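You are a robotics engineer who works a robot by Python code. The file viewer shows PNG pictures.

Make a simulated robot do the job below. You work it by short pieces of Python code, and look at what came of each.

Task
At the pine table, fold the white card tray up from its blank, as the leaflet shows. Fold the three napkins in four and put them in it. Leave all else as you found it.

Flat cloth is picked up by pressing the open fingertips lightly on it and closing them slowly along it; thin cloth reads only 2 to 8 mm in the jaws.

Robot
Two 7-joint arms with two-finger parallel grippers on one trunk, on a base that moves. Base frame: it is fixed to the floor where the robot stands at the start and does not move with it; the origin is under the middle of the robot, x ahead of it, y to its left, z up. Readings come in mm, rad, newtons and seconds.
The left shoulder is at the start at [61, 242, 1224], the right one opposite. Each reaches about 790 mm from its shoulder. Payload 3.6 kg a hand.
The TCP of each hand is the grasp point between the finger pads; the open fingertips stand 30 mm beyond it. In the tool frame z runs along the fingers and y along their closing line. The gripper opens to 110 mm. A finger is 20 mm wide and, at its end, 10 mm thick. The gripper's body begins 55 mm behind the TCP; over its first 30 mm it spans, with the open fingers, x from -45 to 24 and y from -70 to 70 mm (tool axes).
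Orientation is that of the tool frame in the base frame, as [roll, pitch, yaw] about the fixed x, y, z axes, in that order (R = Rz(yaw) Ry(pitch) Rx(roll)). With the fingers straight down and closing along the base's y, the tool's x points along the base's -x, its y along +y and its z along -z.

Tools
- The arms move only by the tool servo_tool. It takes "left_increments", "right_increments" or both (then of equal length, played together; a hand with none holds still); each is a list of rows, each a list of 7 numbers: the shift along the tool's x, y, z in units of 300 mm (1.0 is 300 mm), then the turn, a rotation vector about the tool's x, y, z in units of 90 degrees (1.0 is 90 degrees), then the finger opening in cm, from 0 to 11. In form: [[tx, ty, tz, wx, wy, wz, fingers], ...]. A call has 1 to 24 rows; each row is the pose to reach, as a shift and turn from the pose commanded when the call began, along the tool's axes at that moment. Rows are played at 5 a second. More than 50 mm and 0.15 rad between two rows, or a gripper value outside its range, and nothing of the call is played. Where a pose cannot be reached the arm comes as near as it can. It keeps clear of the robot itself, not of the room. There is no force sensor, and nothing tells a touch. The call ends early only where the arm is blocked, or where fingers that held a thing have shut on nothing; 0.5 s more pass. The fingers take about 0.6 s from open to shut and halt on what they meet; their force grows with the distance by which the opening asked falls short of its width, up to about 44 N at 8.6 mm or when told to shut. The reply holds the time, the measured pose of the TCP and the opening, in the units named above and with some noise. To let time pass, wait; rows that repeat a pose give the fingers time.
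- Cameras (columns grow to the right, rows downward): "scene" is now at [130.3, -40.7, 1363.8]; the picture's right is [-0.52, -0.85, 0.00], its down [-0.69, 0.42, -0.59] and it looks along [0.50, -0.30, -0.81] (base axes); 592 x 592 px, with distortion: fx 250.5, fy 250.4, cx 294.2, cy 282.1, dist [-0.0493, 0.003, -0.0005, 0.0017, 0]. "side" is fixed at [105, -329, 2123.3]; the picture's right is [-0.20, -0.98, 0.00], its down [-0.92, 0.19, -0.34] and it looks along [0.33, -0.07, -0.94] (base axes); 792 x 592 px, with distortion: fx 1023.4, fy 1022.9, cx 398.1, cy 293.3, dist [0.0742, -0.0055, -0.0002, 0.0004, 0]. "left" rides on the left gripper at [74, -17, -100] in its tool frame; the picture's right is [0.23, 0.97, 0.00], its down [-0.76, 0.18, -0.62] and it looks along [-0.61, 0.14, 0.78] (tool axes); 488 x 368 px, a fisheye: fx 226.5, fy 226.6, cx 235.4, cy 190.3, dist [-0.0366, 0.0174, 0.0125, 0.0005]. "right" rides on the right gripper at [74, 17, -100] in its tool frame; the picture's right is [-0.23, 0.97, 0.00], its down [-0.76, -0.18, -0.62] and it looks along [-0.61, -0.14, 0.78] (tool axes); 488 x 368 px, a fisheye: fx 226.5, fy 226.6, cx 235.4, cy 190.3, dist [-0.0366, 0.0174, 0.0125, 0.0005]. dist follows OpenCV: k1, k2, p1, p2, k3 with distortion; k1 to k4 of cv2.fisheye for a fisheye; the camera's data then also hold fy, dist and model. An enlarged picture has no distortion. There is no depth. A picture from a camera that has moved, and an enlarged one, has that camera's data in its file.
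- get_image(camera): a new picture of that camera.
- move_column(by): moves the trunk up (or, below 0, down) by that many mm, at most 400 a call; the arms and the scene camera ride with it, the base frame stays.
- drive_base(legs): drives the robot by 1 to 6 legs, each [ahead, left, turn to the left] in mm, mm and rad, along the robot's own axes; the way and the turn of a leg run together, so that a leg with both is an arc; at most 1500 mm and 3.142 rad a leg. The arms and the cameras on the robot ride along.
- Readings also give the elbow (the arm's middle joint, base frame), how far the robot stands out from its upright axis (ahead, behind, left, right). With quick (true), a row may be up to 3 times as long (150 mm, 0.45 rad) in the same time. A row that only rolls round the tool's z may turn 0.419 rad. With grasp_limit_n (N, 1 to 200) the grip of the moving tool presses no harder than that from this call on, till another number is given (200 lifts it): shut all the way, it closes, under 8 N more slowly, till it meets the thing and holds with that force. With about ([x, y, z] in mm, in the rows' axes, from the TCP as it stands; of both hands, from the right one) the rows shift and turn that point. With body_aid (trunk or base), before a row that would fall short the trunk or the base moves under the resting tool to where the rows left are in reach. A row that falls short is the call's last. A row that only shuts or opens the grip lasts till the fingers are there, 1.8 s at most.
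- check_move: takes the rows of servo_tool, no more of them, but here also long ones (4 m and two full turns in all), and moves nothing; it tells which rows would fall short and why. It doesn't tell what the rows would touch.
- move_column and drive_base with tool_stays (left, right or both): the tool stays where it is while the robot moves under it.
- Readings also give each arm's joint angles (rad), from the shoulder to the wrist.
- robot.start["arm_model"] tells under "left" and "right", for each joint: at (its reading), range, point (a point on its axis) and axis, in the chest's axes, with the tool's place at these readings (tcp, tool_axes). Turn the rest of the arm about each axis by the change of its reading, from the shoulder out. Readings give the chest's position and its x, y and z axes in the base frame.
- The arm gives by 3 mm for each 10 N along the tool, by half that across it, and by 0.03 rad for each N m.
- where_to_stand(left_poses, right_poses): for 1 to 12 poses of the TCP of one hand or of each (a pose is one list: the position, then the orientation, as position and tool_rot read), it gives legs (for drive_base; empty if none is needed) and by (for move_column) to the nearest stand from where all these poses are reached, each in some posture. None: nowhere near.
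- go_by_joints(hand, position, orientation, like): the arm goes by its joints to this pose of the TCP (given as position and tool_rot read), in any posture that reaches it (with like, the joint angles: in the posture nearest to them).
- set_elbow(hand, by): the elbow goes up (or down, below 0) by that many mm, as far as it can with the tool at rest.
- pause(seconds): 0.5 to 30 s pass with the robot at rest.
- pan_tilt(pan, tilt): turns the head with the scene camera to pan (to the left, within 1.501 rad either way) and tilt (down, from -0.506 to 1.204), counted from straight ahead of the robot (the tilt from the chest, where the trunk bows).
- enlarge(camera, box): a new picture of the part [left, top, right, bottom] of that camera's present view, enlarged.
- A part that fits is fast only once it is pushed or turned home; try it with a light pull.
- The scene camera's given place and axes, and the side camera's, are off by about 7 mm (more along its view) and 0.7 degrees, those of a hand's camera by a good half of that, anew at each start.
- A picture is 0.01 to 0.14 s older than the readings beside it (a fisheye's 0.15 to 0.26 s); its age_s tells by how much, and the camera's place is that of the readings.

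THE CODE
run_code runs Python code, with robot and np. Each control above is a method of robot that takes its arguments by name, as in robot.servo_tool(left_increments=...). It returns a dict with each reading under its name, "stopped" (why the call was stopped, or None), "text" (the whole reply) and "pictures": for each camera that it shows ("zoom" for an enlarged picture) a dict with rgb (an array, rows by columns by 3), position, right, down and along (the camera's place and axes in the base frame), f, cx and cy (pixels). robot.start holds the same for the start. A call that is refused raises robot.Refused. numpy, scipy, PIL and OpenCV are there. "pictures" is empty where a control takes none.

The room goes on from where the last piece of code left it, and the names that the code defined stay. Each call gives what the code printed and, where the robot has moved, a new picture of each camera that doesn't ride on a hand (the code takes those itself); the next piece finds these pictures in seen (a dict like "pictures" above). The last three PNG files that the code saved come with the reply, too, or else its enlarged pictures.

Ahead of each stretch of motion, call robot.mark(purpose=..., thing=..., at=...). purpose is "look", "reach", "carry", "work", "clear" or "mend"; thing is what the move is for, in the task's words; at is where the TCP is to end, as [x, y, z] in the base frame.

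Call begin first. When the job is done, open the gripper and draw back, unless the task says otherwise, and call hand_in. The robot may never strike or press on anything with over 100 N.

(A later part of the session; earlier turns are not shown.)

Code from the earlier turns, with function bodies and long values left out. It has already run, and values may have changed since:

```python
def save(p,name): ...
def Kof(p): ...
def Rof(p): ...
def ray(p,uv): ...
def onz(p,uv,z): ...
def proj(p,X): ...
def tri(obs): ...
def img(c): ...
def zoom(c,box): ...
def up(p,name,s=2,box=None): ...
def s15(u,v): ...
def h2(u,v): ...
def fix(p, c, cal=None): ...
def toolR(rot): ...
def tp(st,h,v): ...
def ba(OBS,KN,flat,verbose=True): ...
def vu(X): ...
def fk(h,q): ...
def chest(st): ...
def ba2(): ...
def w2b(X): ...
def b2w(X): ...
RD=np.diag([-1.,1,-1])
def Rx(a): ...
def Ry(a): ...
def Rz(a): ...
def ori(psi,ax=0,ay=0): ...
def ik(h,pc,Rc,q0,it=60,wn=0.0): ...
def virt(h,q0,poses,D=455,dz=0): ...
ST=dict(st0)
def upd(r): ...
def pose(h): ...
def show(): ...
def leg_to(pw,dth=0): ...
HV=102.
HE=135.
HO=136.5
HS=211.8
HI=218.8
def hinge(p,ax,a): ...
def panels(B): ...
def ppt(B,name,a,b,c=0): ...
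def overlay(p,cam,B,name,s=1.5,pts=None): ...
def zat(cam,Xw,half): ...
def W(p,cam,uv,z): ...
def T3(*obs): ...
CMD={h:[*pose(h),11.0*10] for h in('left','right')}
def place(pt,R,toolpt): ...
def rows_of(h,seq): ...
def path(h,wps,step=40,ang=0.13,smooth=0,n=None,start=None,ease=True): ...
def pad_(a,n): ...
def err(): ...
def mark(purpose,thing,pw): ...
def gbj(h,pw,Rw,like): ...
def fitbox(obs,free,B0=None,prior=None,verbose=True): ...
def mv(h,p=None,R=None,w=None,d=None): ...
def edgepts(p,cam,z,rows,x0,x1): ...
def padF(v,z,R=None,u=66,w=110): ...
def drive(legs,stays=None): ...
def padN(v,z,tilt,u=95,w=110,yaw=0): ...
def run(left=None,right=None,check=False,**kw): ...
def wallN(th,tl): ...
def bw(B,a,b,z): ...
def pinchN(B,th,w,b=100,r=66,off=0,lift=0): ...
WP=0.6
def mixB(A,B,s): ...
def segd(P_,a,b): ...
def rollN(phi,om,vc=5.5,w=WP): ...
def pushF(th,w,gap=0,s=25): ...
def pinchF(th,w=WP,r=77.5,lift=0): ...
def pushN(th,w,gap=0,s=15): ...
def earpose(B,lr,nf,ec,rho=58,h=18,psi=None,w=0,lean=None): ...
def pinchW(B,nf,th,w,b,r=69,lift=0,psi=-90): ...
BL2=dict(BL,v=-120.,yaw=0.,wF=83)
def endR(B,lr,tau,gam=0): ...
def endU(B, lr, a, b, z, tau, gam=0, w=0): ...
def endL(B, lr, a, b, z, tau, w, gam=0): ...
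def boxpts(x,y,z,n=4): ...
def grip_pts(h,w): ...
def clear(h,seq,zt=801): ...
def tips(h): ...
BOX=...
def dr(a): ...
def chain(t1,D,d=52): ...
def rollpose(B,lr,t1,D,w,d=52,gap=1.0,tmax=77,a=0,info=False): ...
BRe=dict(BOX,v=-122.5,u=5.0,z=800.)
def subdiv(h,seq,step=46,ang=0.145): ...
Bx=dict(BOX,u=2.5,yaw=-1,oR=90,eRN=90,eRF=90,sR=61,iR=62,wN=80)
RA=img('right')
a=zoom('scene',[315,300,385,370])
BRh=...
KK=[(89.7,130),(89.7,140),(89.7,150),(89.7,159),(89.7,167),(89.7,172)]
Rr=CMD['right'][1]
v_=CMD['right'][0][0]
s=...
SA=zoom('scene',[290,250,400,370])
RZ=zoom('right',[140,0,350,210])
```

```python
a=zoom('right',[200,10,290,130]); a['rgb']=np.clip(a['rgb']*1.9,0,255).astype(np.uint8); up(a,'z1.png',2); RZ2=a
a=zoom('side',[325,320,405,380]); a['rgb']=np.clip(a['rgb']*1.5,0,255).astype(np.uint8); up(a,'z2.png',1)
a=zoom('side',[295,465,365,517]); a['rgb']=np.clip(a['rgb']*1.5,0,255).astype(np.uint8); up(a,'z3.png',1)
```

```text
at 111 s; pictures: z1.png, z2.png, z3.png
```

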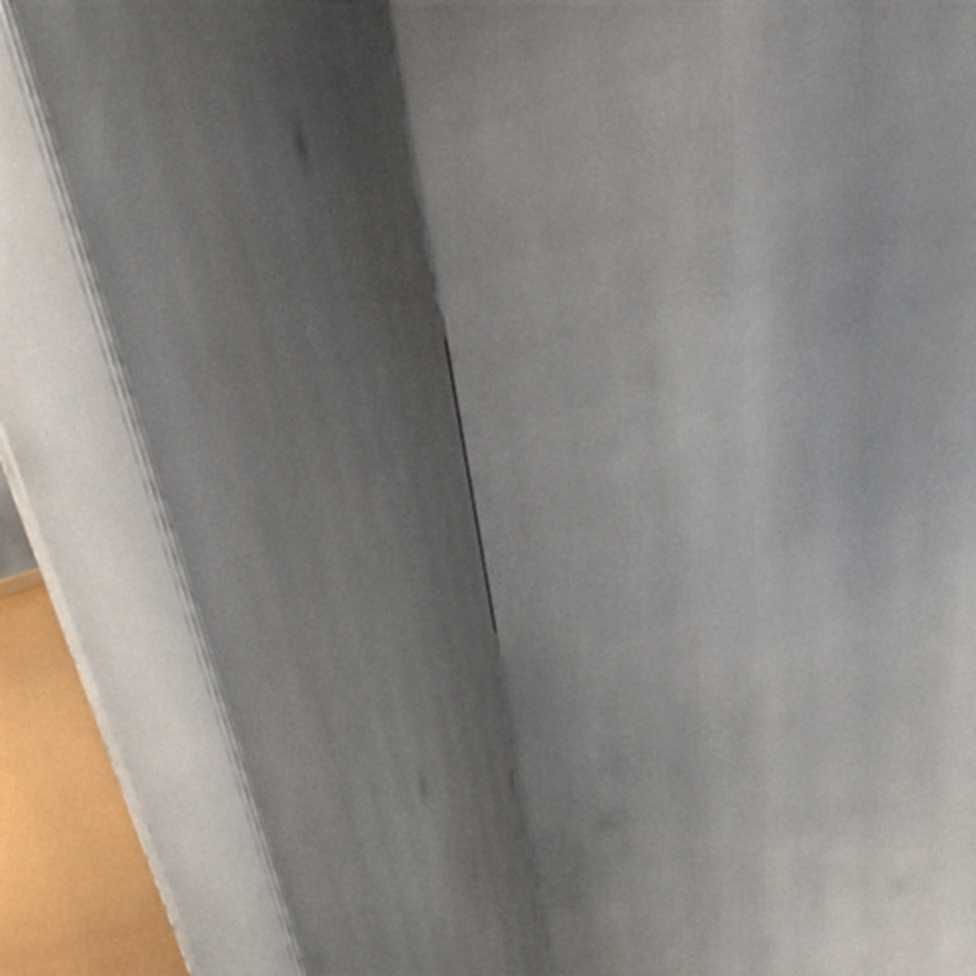

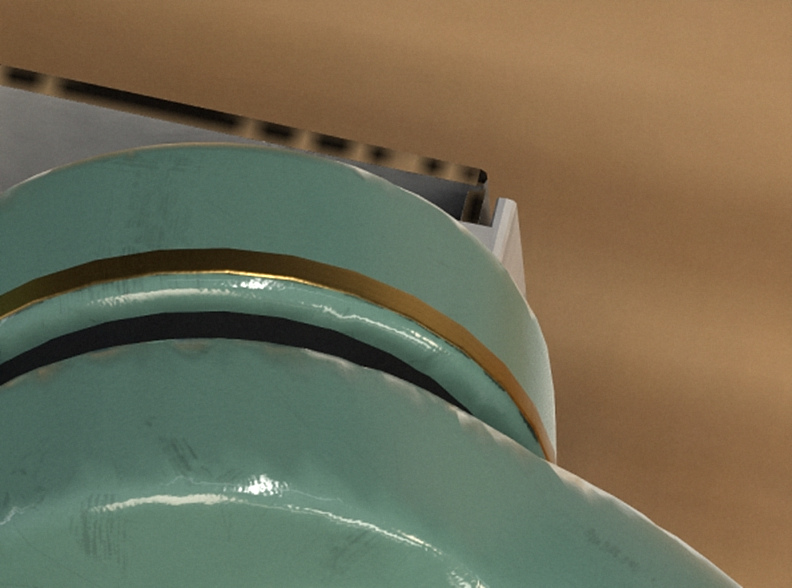

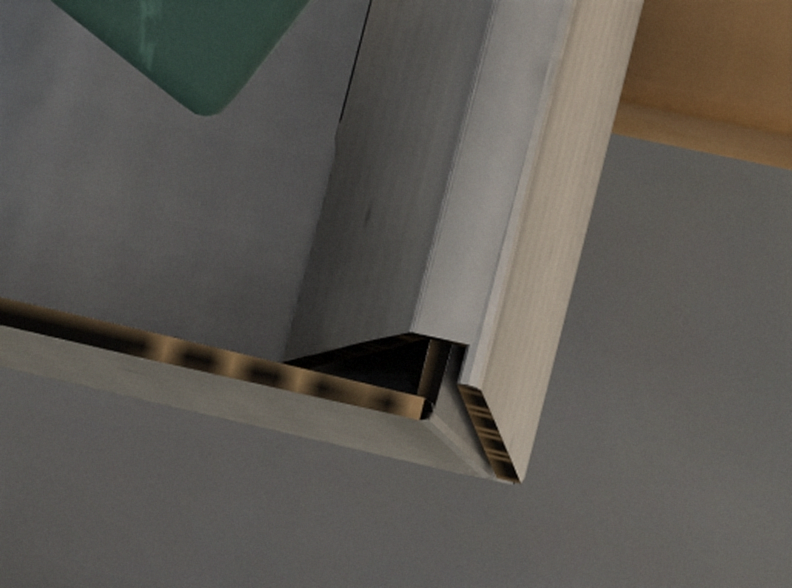

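```python
def astride(lr,uL,v,ztip,tau,w,yaw=0,zf=875.):
    """outer pad passes through (uL, zf); its tip at height ztip"""
    su=1 if lr=='L' else -1; R=Rz(yaw)@Rx(-su*tau)@RD; l=(zf-ztip)/np.cos(np.radians(tau))
    return (place([v,uL,zf],R,[0,su*w/2,30-l]),R,w)
uL=-134.2; v_=-124.8; yw=-1.0
s=[astride('R',uL,v_,z,t,w,yw) for z,t,w in((836,-1,25),(833,-3,34),(824,-5,38),(816,-6,38),(816,-5.5,29),(816,-4,21),(816,-2,14),(816,0,7),(816,0,7),(816,0,7))]
mark("mend","right inner wall of the tray",s[-1][0])
run(right=s)
SA=zoom('scene',[290,250,400,370]); up(SA,'z3.png',1.5)
RZ=zoom('right',[140,0,350,210]); up(RZ,'z2.png',2)
```

```text
left [-14.8  44.3 871.7] err [ 0.2 -2.2 -0.1] [ 0.52 -0.12 -0.37] w 2.0 q [ 1.17  0.12 -1.23  1.12  1.66 -1.96 -0.03]
right [-125.1 -130.6  847.2] err [-0.4  0.1  1.2] [ 0.09 -0.12  0.53] w 9.6 q [ 0.96  0.56 -1.26  1.82  1.6  -1.95  1.8 ]
at 113 s; pictures: scene, side, z3.png, z2.png
```

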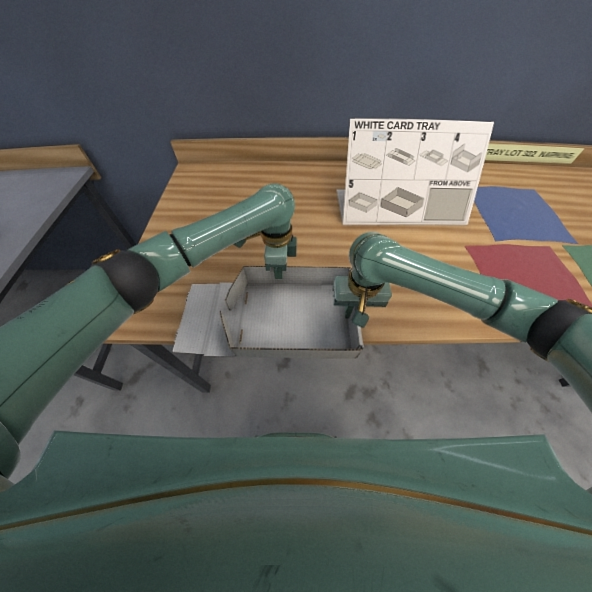

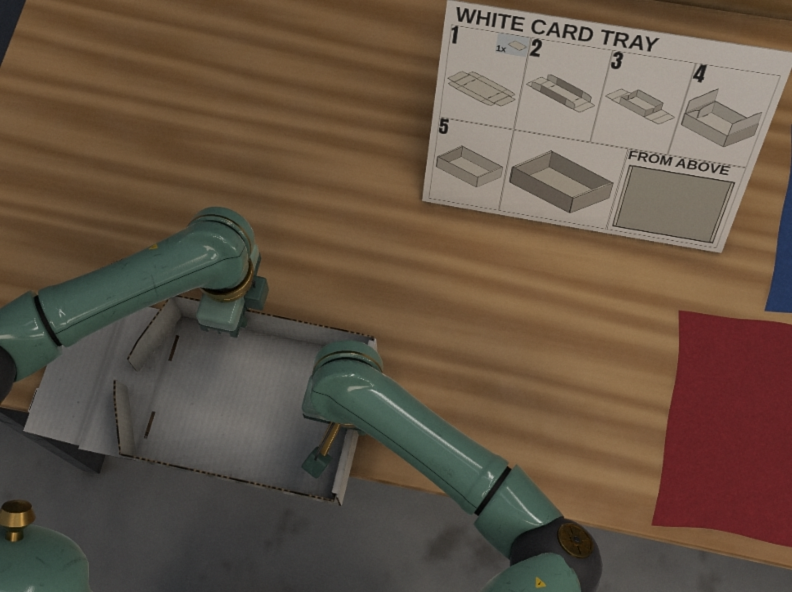

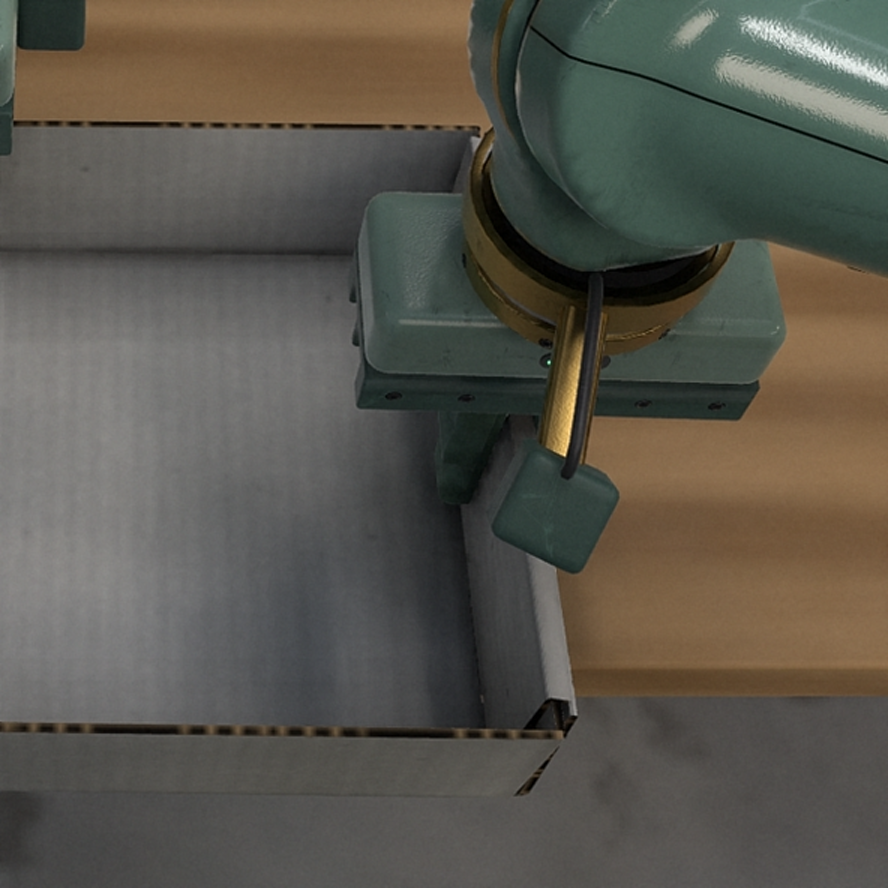

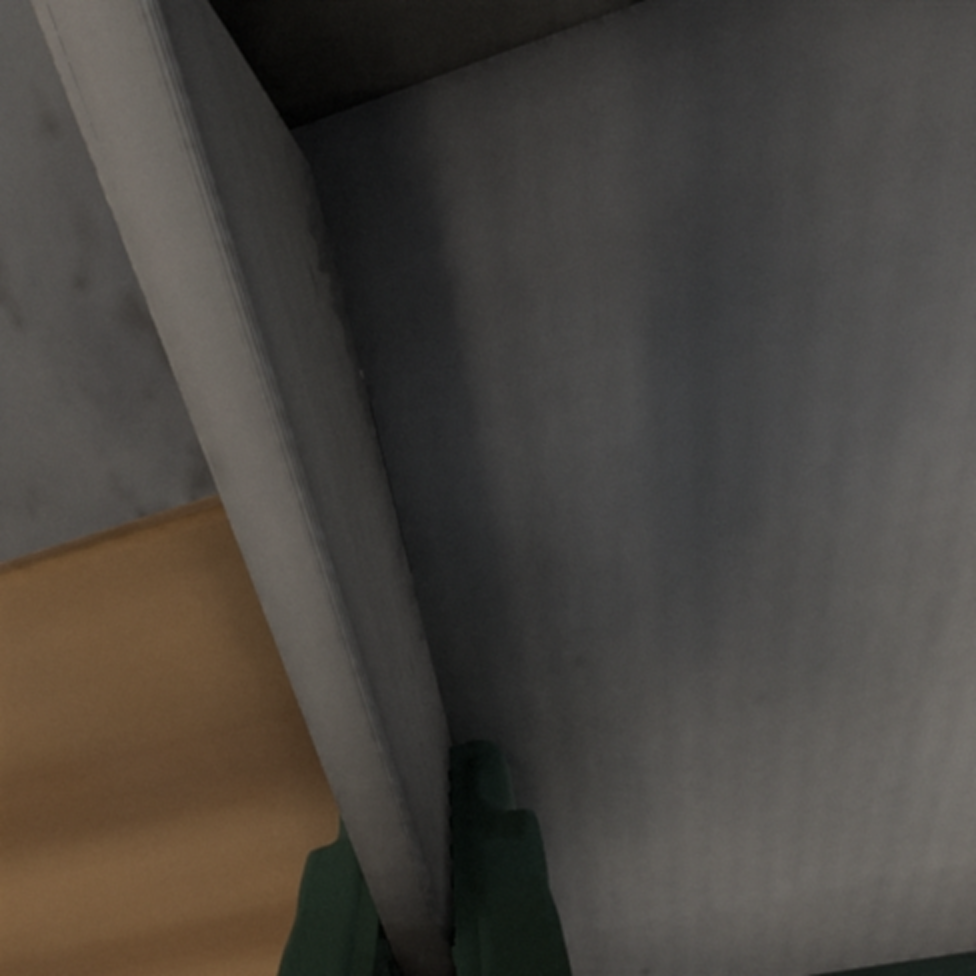

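```python
def br(a,g):
    b=dict(a); b['rgb']=np.clip(a['rgb']*float(g),0,255).astype(np.uint8); return b
a=zoom('right',[190,40,260,130]); up(br(a,2.6),'z1.png',2); RZ2=a
a=zoom('scene',[330,315,374,362]); up(br(a,1.7),'z2.png',1.5); SZ2=a
a=zoom('side',[295,465,365,517]); up(br(a,1.5),'z3.png',1); DZ2=a
```

```text
at 113 s; pictures: z1.png, z2.png, z3.png
```

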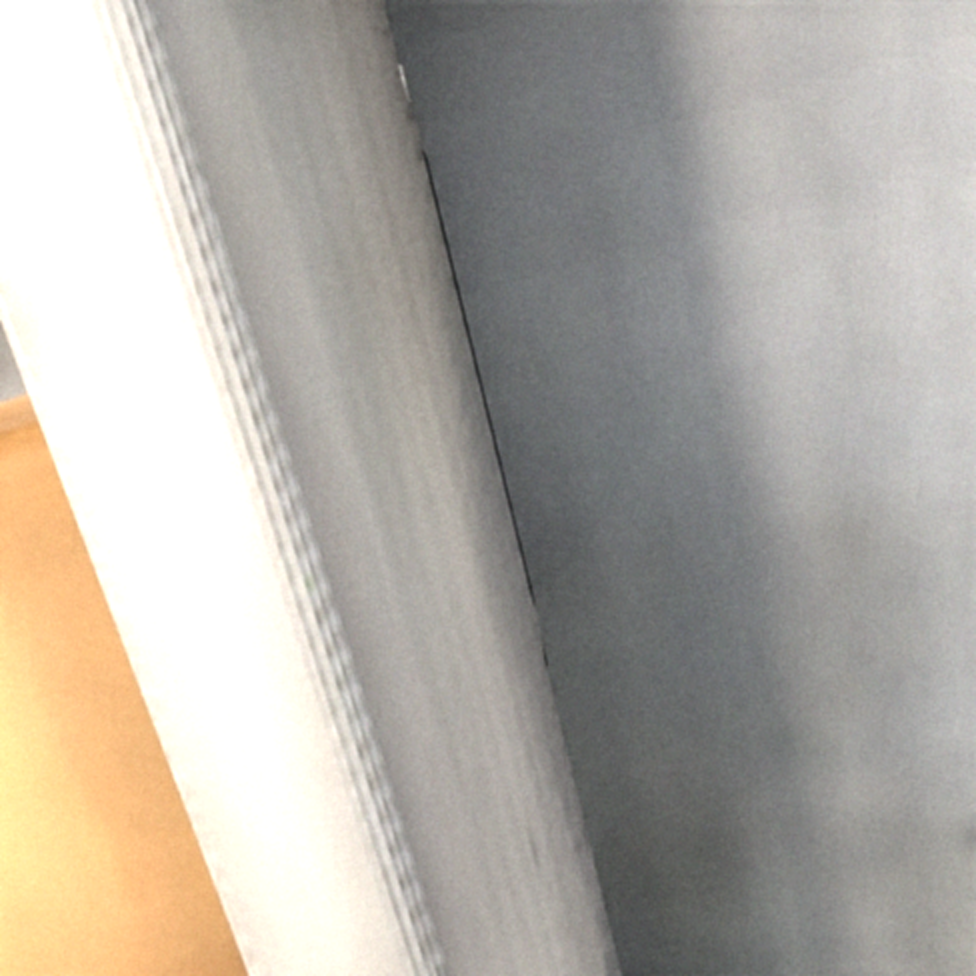

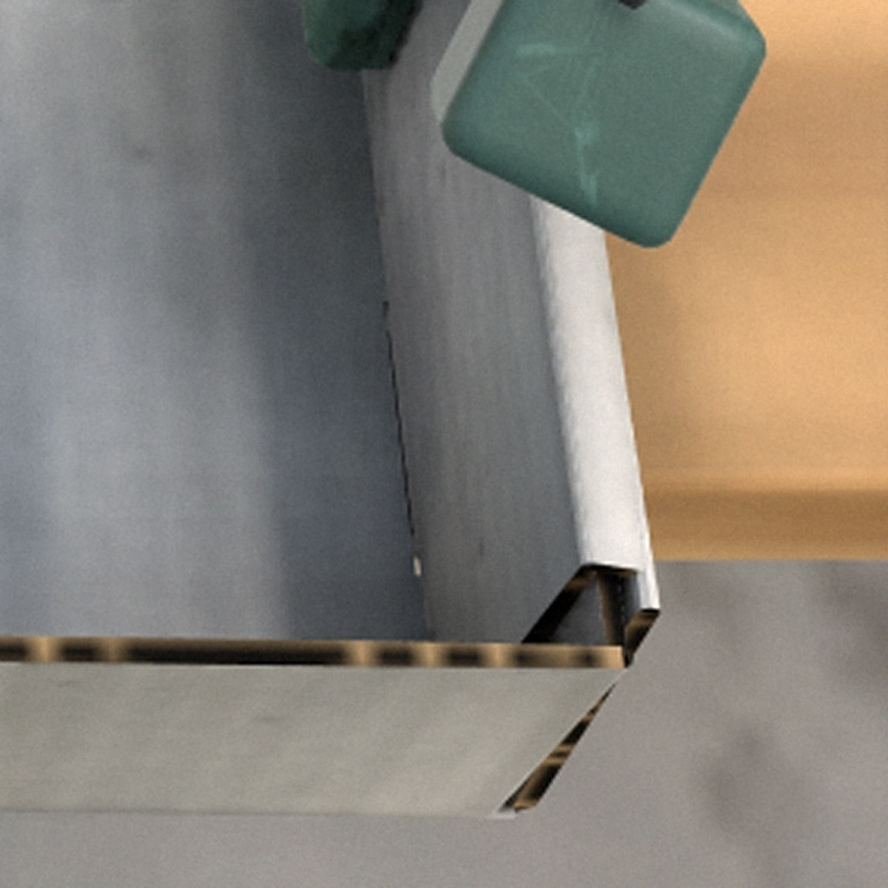

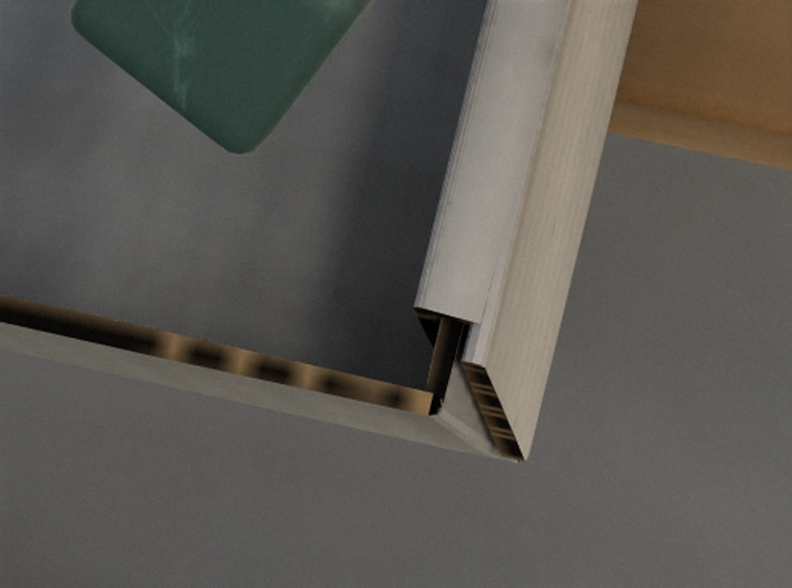

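```python
print(ST['text'])
s=[astride('R',uL,v_,z,t,w,yw) for z,t,w in((816,-1.2,7),(815.5,-2.2,7),(813.5,-2.2,7),(811.5,-2.2,7),(811.5,-2.2,7))]
mark("work","right inner wall of the tray",s[-1][0])
r=run(right=s); print(r['text'])
a=zoom('right',[190,40,260,130]); up(br(a,2.6),'z1.png',2); RZ2=a
a=zoom('scene',[330,315,374,362]); up(br(a,1.7),'z2.png',1.5); SZ2=a
```

```text
t: 113.4
left_position: [584.5, -203.3, 871.7]
left_tool_rot: [-3.1, -0.009, 1.143]
left_gripper_width: 2.0
left_joint angles: [1.169, 0.122, -1.229, 1.121, 1.662, -1.957, -0.033]
left_elbow: [496.0, 66.0, 1078.0]
right_position: [412.3, -317.8, 847.2]
right_tool_rot: [3.14, 0.002, 2.712]
right_gripper_width: 9.6
right_joint angles: [0.956, 0.565, -1.257, 1.82, 1.597, -1.953, 1.796]
right_elbow: [180.0, -492.0, 1045.1]
right joints allow a turn about the tool's z of: [1.222, -4.712]
trunk travel left (down, up): [-340.0, 423.0]
robot x, y, heading: [86.3, -29.4, -0.414]
stands out: [590.0, 320.0, 330.0, 460.0]
chest position: [123.6, -45.3, 1225.9]
chest axes: [[0.9084, -0.4019, -0.1152], [0.4046, 0.9145, 0.0], [0.1053, -0.0466, 0.9933]]
head pan, tilt: [0.002, 0.948]
left [-15.3  44.4 871.3] err [-0.3 -2.1 -0.5] [ 0.52  0.11 -0.25] w 2.0 q [ 1.17  0.12 -1.23  1.12  1.66 -1.96 -0.03]
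right [-125.1 -131.1  846.3] err [-0.3  0.9  5. ] [0.74 0.1  0.47] w 9.6 q [ 0.97  0.55 -1.28  1.81  1.61 -1.98  1.82]
t: 114.7
left_position: [584.1, -203.0, 871.3]
left_tool_rot: [-3.096, -0.009, 1.145]
left_gripper_width: 2.0
left_joint angles: [1.169, 0.12, -1.227, 1.117, 1.663, -1.957, -0.033]
left_elbow: [495.9, 64.9, 1077.8]
right_position: [412.1, -318.3, 846.3]
right_tool_rot: [-3.116, -0.002, 2.711]
right_gripper_width: 9.6
right_joint angles: [0.97, 0.553, -1.276, 1.808, 1.607, -1.979, 1.819]
right_elbow: [185.0, -489.9, 1046.0]
right joints allow a turn about the tool's z of: [1.047, -4.712]
trunk travel left (down, up): [-340.0, 423.0]
robot x, y, heading: [86.3, -29.4, -0.414]
stands out: [590.0, 320.0, 330.0, 450.0]
chest position: [123.2, -45.0, 1226.0]
chest axes: [[0.9085, -0.4018, -0.1148], [0.4045, 0.9145, -0.0001], [0.105, -0.0464, 0.9934]]
head pan, tilt: [0.002, 0.948]
at 115 s; pictures: scene, side, z1.png, z2.png
```

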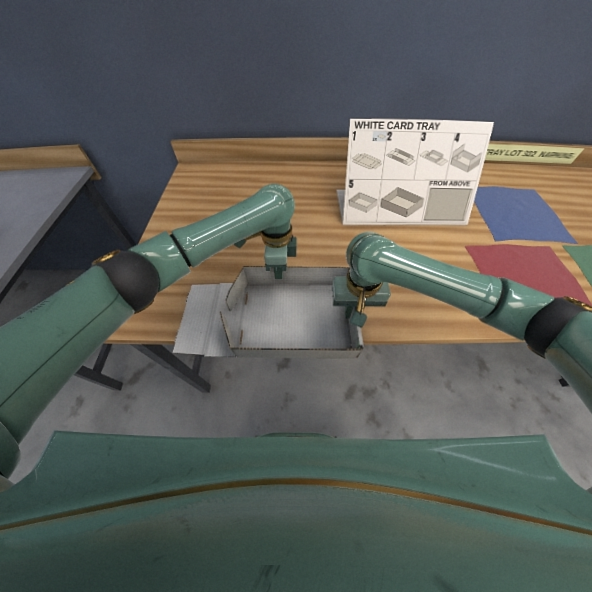

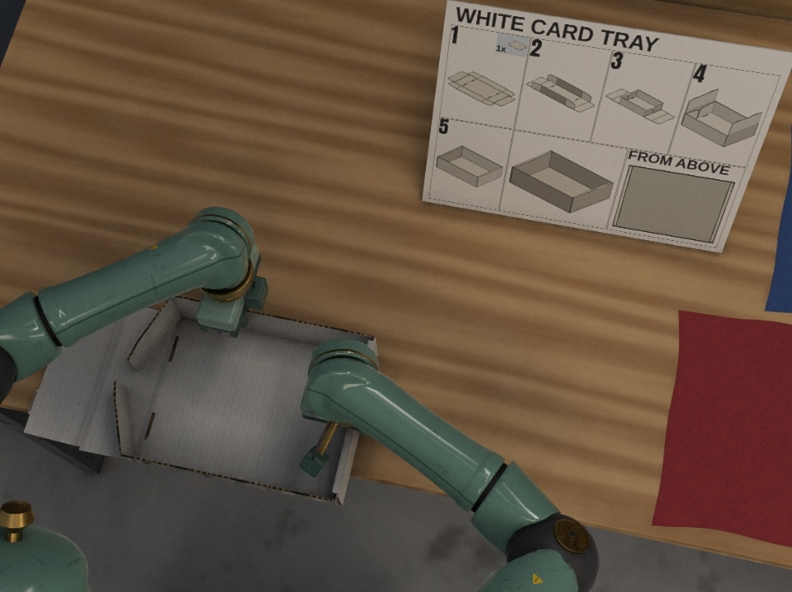

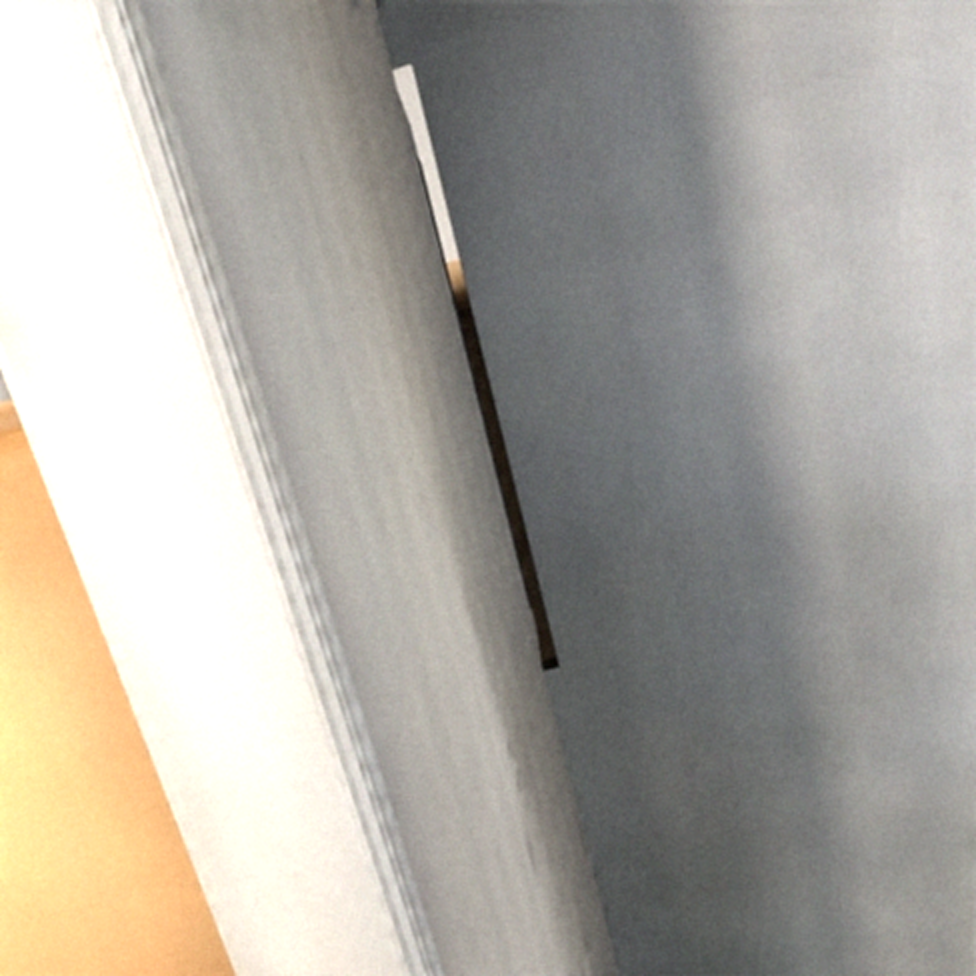

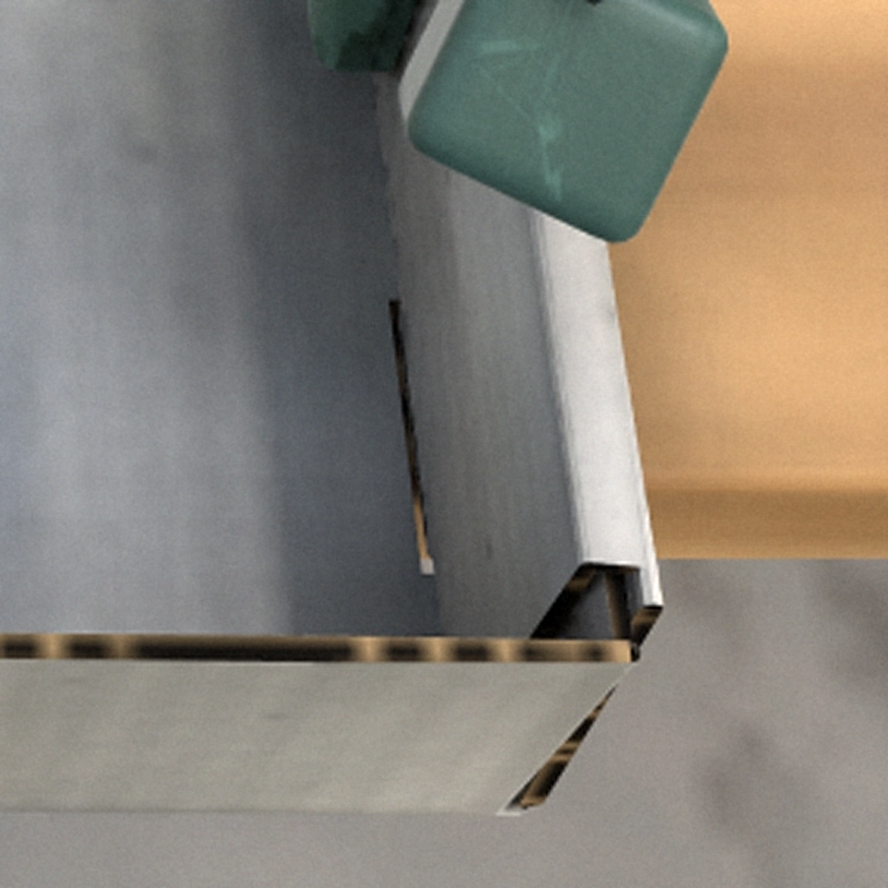

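```python
s=[(np.array([v_,-130.5,z]),Rz(yw)@Rx(t)@RD,w) for z,t,w in((845.5,-1.5,7),(846.5,-0.5,20),(852,0,32),(862,0,34),(864,0,34))]
mark("clear","right inner wall of the tray",s[-1][0])
r=run(right=s)
a=zoom('right',[150,20,330,200]); up(br(a,2.0),'z1.png',2); RZ2=a
a=zoom('scene',[330,315,374,362]); up(br(a,1.7),'z2.png',1.5); SZ2=a
```

```text
left [-14.8  44.7 872.2] err [ 0.2 -1.8  0.4] [ 0.34 -0.   -0.37] w 2.0 q [ 1.17  0.12 -1.23  1.12  1.67 -1.96 -0.04]
right [-124.8 -130.9  864.7] err [ 0.  -0.4  0.7] [-0.09  0.23  0.07] w 35.0 q [ 1.    0.57 -1.26  1.85  1.66 -1.99  1.85]
at 116 s; pictures: scene, side, z1.png, z2.png
```

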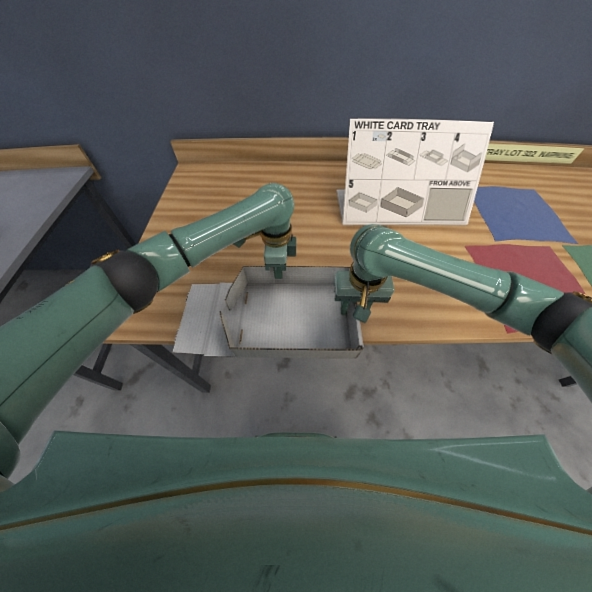

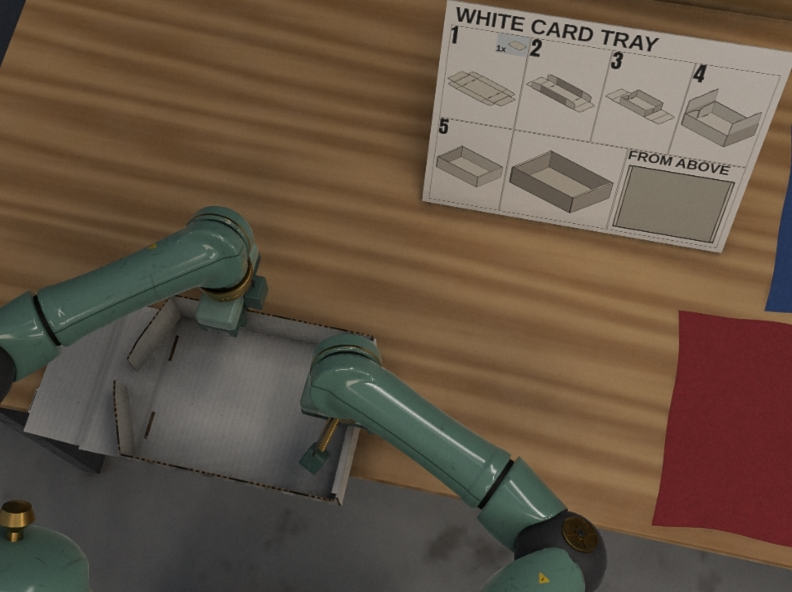

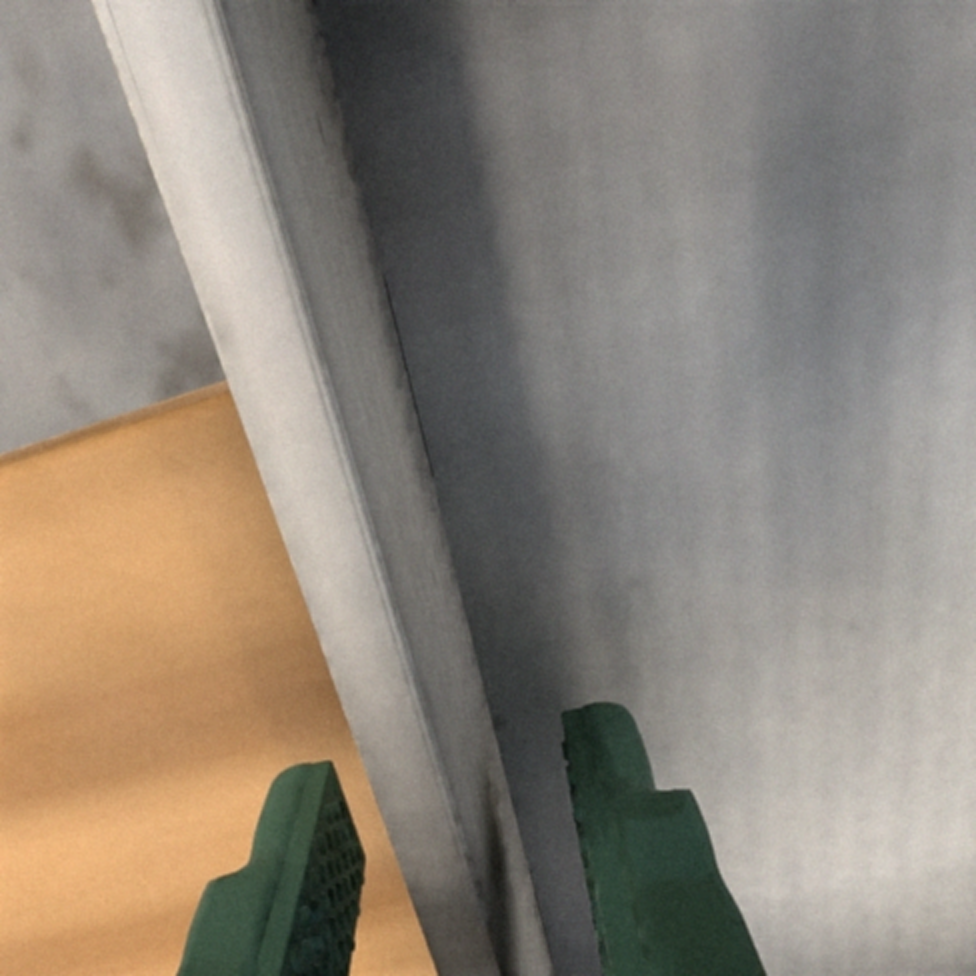

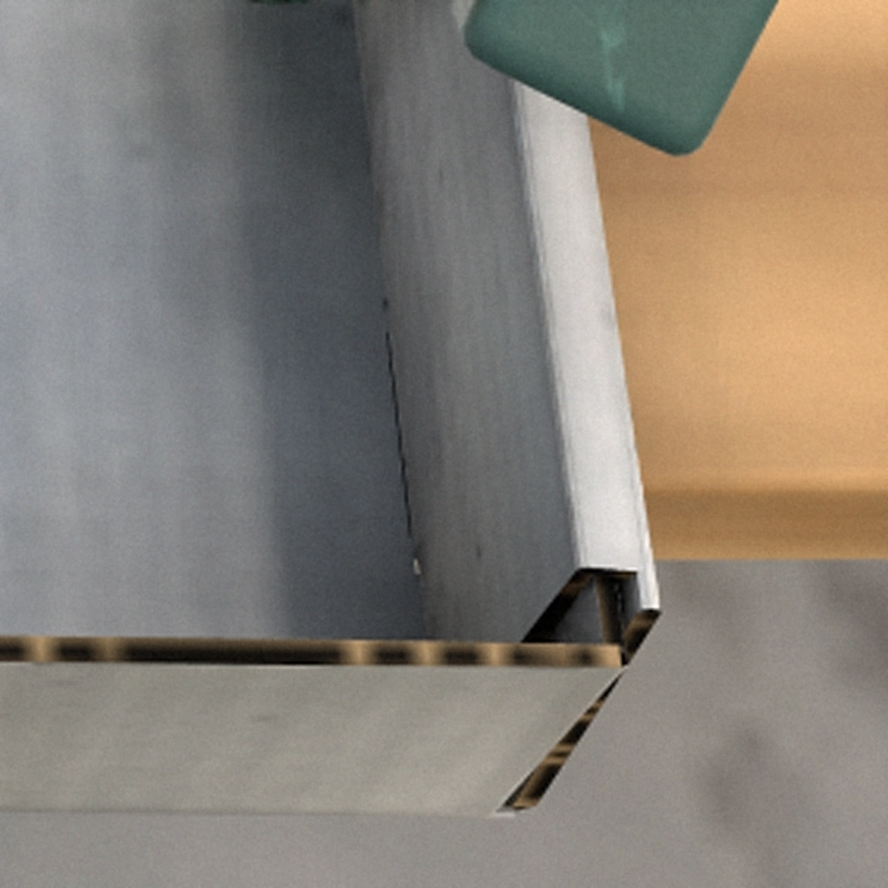

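```python
print(BOX); print(BL2)
show()
```

```text
{'v': np.float64(-119.33141933999586), 'u': np.float64(0.6330048888629146), 'yaw': np.float64(-0.5422484223301276), 'z': 801, 'wN': np.float64(73.71171961808687), 'wF': np.float64(85.59944188805655), 'eLN': 68, 'eLF': 70, 'eRN': np.float64(71.14601823729245), 'eRF': 72, 'oL': 0.0, 'oR': np.float64(45.430939037859154), 'sL': 0.0, 'sR': 0.0, 'iL': 0.0, 'iR': np.float64(1.2700170966493485)}
{'v': -120.0, 'u': -1.5, 'yaw': 0.0, 'z': np.float64(803.5737234075795), 'wN': 79, 'wF': 83, 'eLN': 0.0, 'eLF': 0.0, 'eRN': 0.0, 'eRF': 0.0, 'oL': 0.0, 'oR': 0.0, 'sL': 0.0, 'sR': 0.0, 'iL': 0.0, 'iR': 0.0}
left [-14.8  44.7 872.2] z [-0.044  0.006 -0.999] y [ 0.999 -0.006 -0.044] w 2.0 q [ 1.17  0.12 -1.23  1.12  1.67 -1.96 -0.04]
right [-124.8 -130.9  864.7] z [-0.004 -0.002 -1.   ] y [ 0.016  1.    -0.002] w 35.0 q [ 1.    0.57 -1.26  1.85  1.66 -1.99  1.85]
robot [-540.6   -0.8    0. ] 0.007 t 116.2
at 116 s; pictures: none, as the robot has not moved
```

```python
ps=img('scene'); pd=img('side'); pr=img('right')
up(ps,'a.png',1.5); up(pd,'b.png',1.5); up(pr,'c.png',2)
print(HV,HE,HO,HS,HI,WP)
```

```text
102.0 135.0 136.5 211.8 218.8 0.6
at 116 s; pictures: a.png, b.png, c.png
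```

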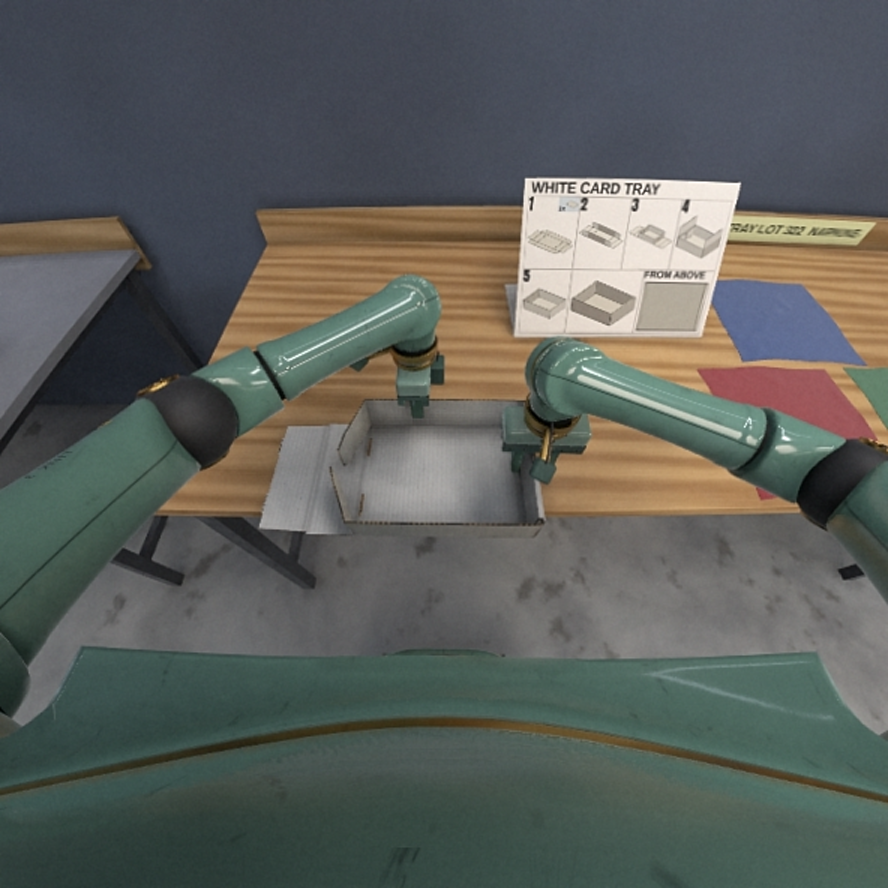

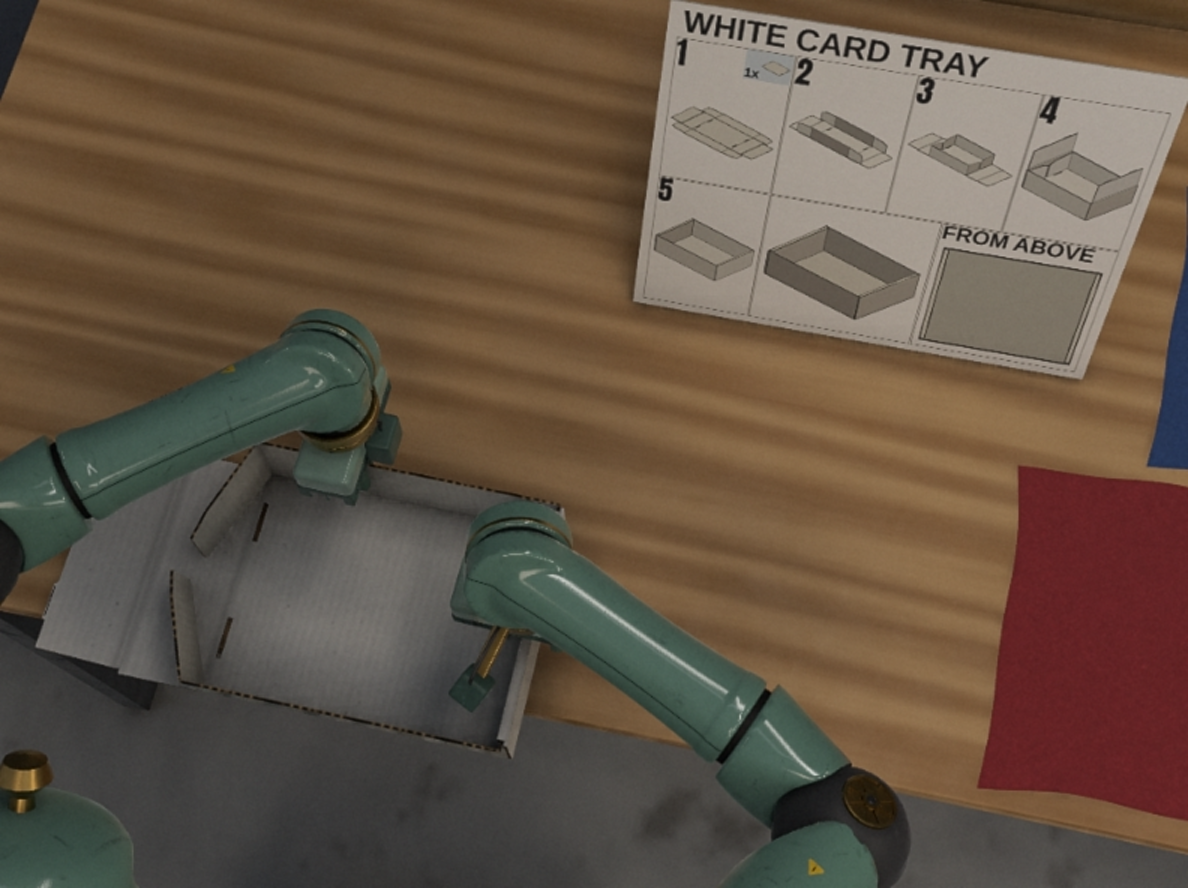

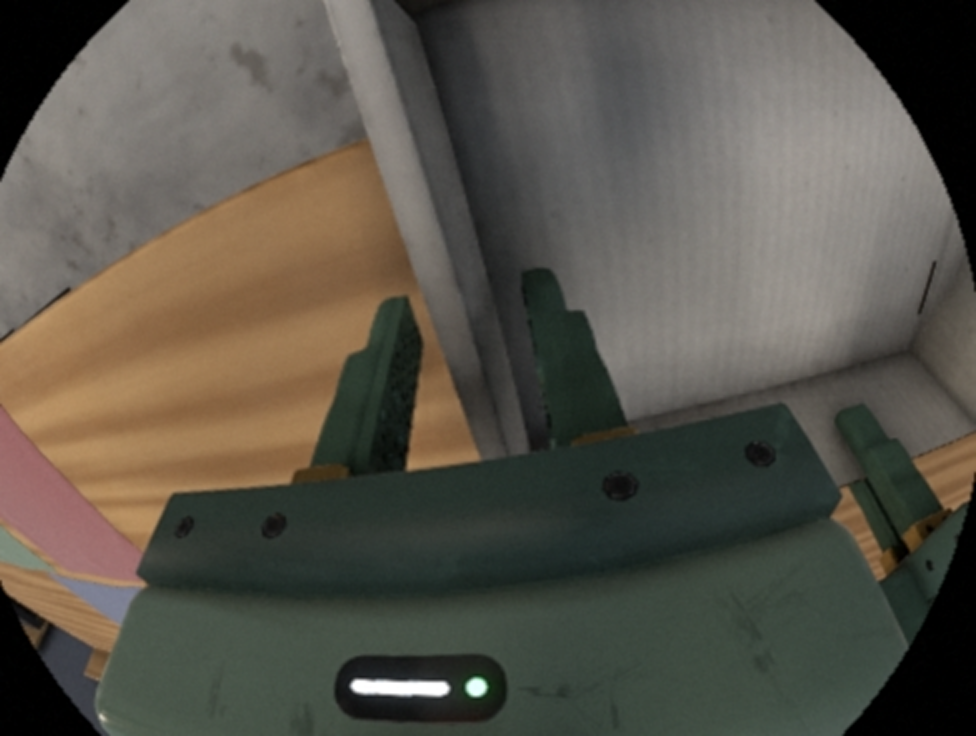

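```python
pl=img('left'); up(br(pl,1.3),'a.png',2)
z1=zat('scene',[-122,-128,815],45); up(br(z1,1.6),'b.png',1.3)
z2=zat('left',[-150,-128,815],55); up(br(z2,1.6),'c.png',1.6)
```

```text
at 116 s; pictures: a.png, b.png, c.png
```

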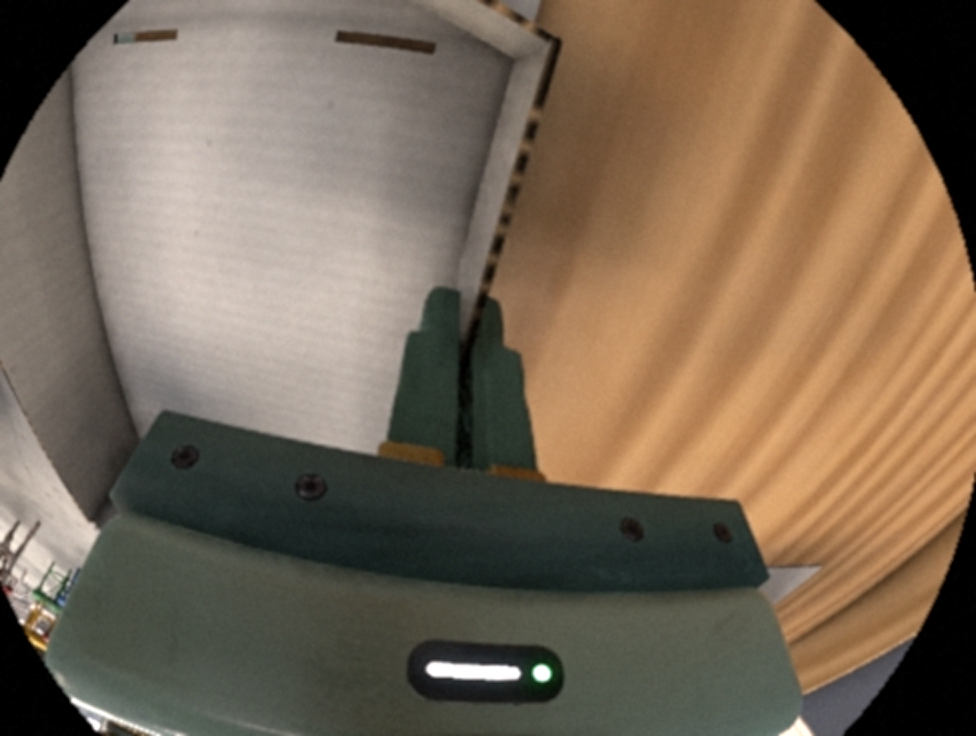

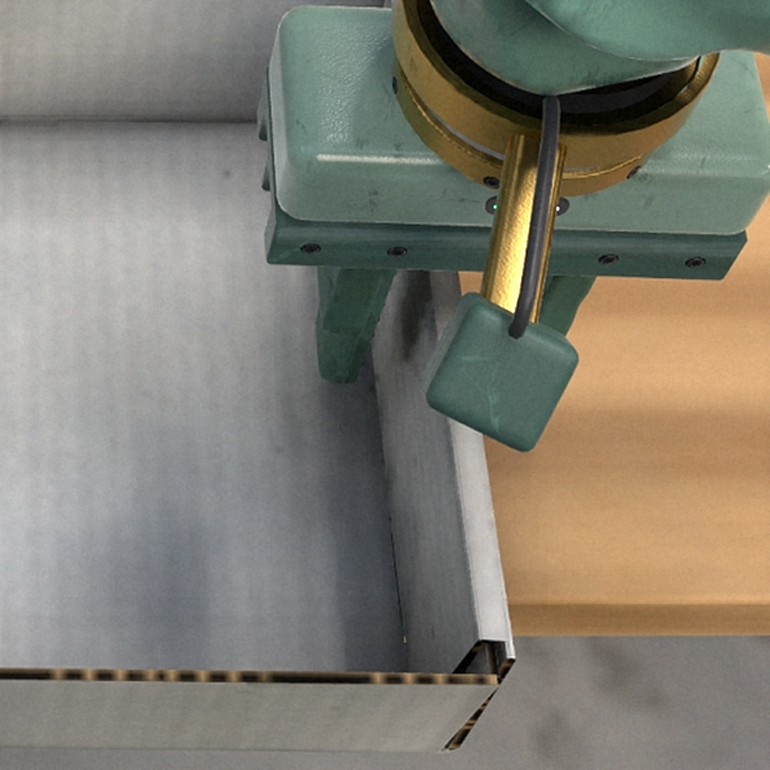

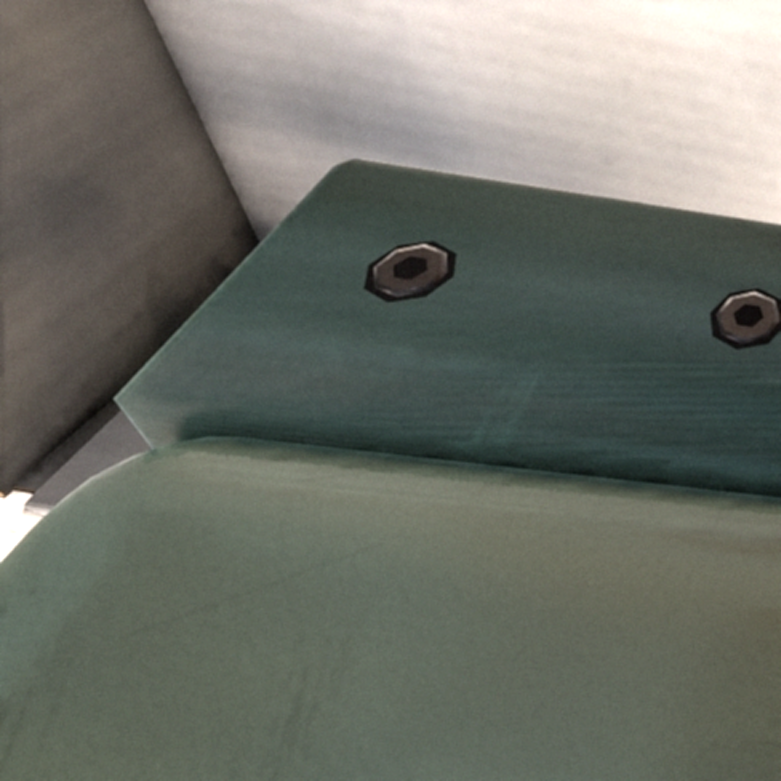

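```python
Rr=CMD['right'][1]; p0=CMD['right'][0].copy(); print(p0)
mark('work','right end wall of the tray: press its top down',[-122,-130.7,900])
seq=[([-124,-130.8,890],Rr,34),([-123,-130.7,912],Rr,32),([-122,-130.7,917],Rr,14),([-122,-130.7,915],Rr,0),([-122,-130.7,910],Rr,0),([-122,-130.7,905],Rr,0),([-122,-130.7,902.5],Rr,0)]
run(right=[(np.array(p,float),R,w) for p,R,w in seq]); err()
z1=zat('scene',[-122,-128,835],45); up(br(z1,1.6),'b.png',1.3)
```

```text
[-124.8 -130.5  864. ]
left [-14.7  44.9 871.9] err [ 0.2 -1.6  0.1] [ 0.52 -0.   -0.37] w 2.0 q [ 1.17  0.12 -1.23  1.12  1.66 -1.96 -0.04]
right [-122.2 -131.8  904. ] err [-0.2 -1.1  1.5] [ 0.02 -0.   -0.04] w 0.0 q [ 1.1   0.6  -1.28  1.91  1.79 -2.05  1.93]
left [-14.7  44.9 871.9] err [ 0.2 -1.6  0.1] [ 0.52 -0.   -0.37] w 2.0 q [ 1.17  0.12 -1.23  1.12  1.66 -1.96 -0.04]
right [-122.2 -131.8  904. ] err [-0.2 -1.1  1.5] [ 0.02 -0.   -0.04] w 0.0 q [ 1.1   0.6  -1.28  1.91  1.79 -2.05  1.93]
at 118 s; pictures: scene, side, b.png
```

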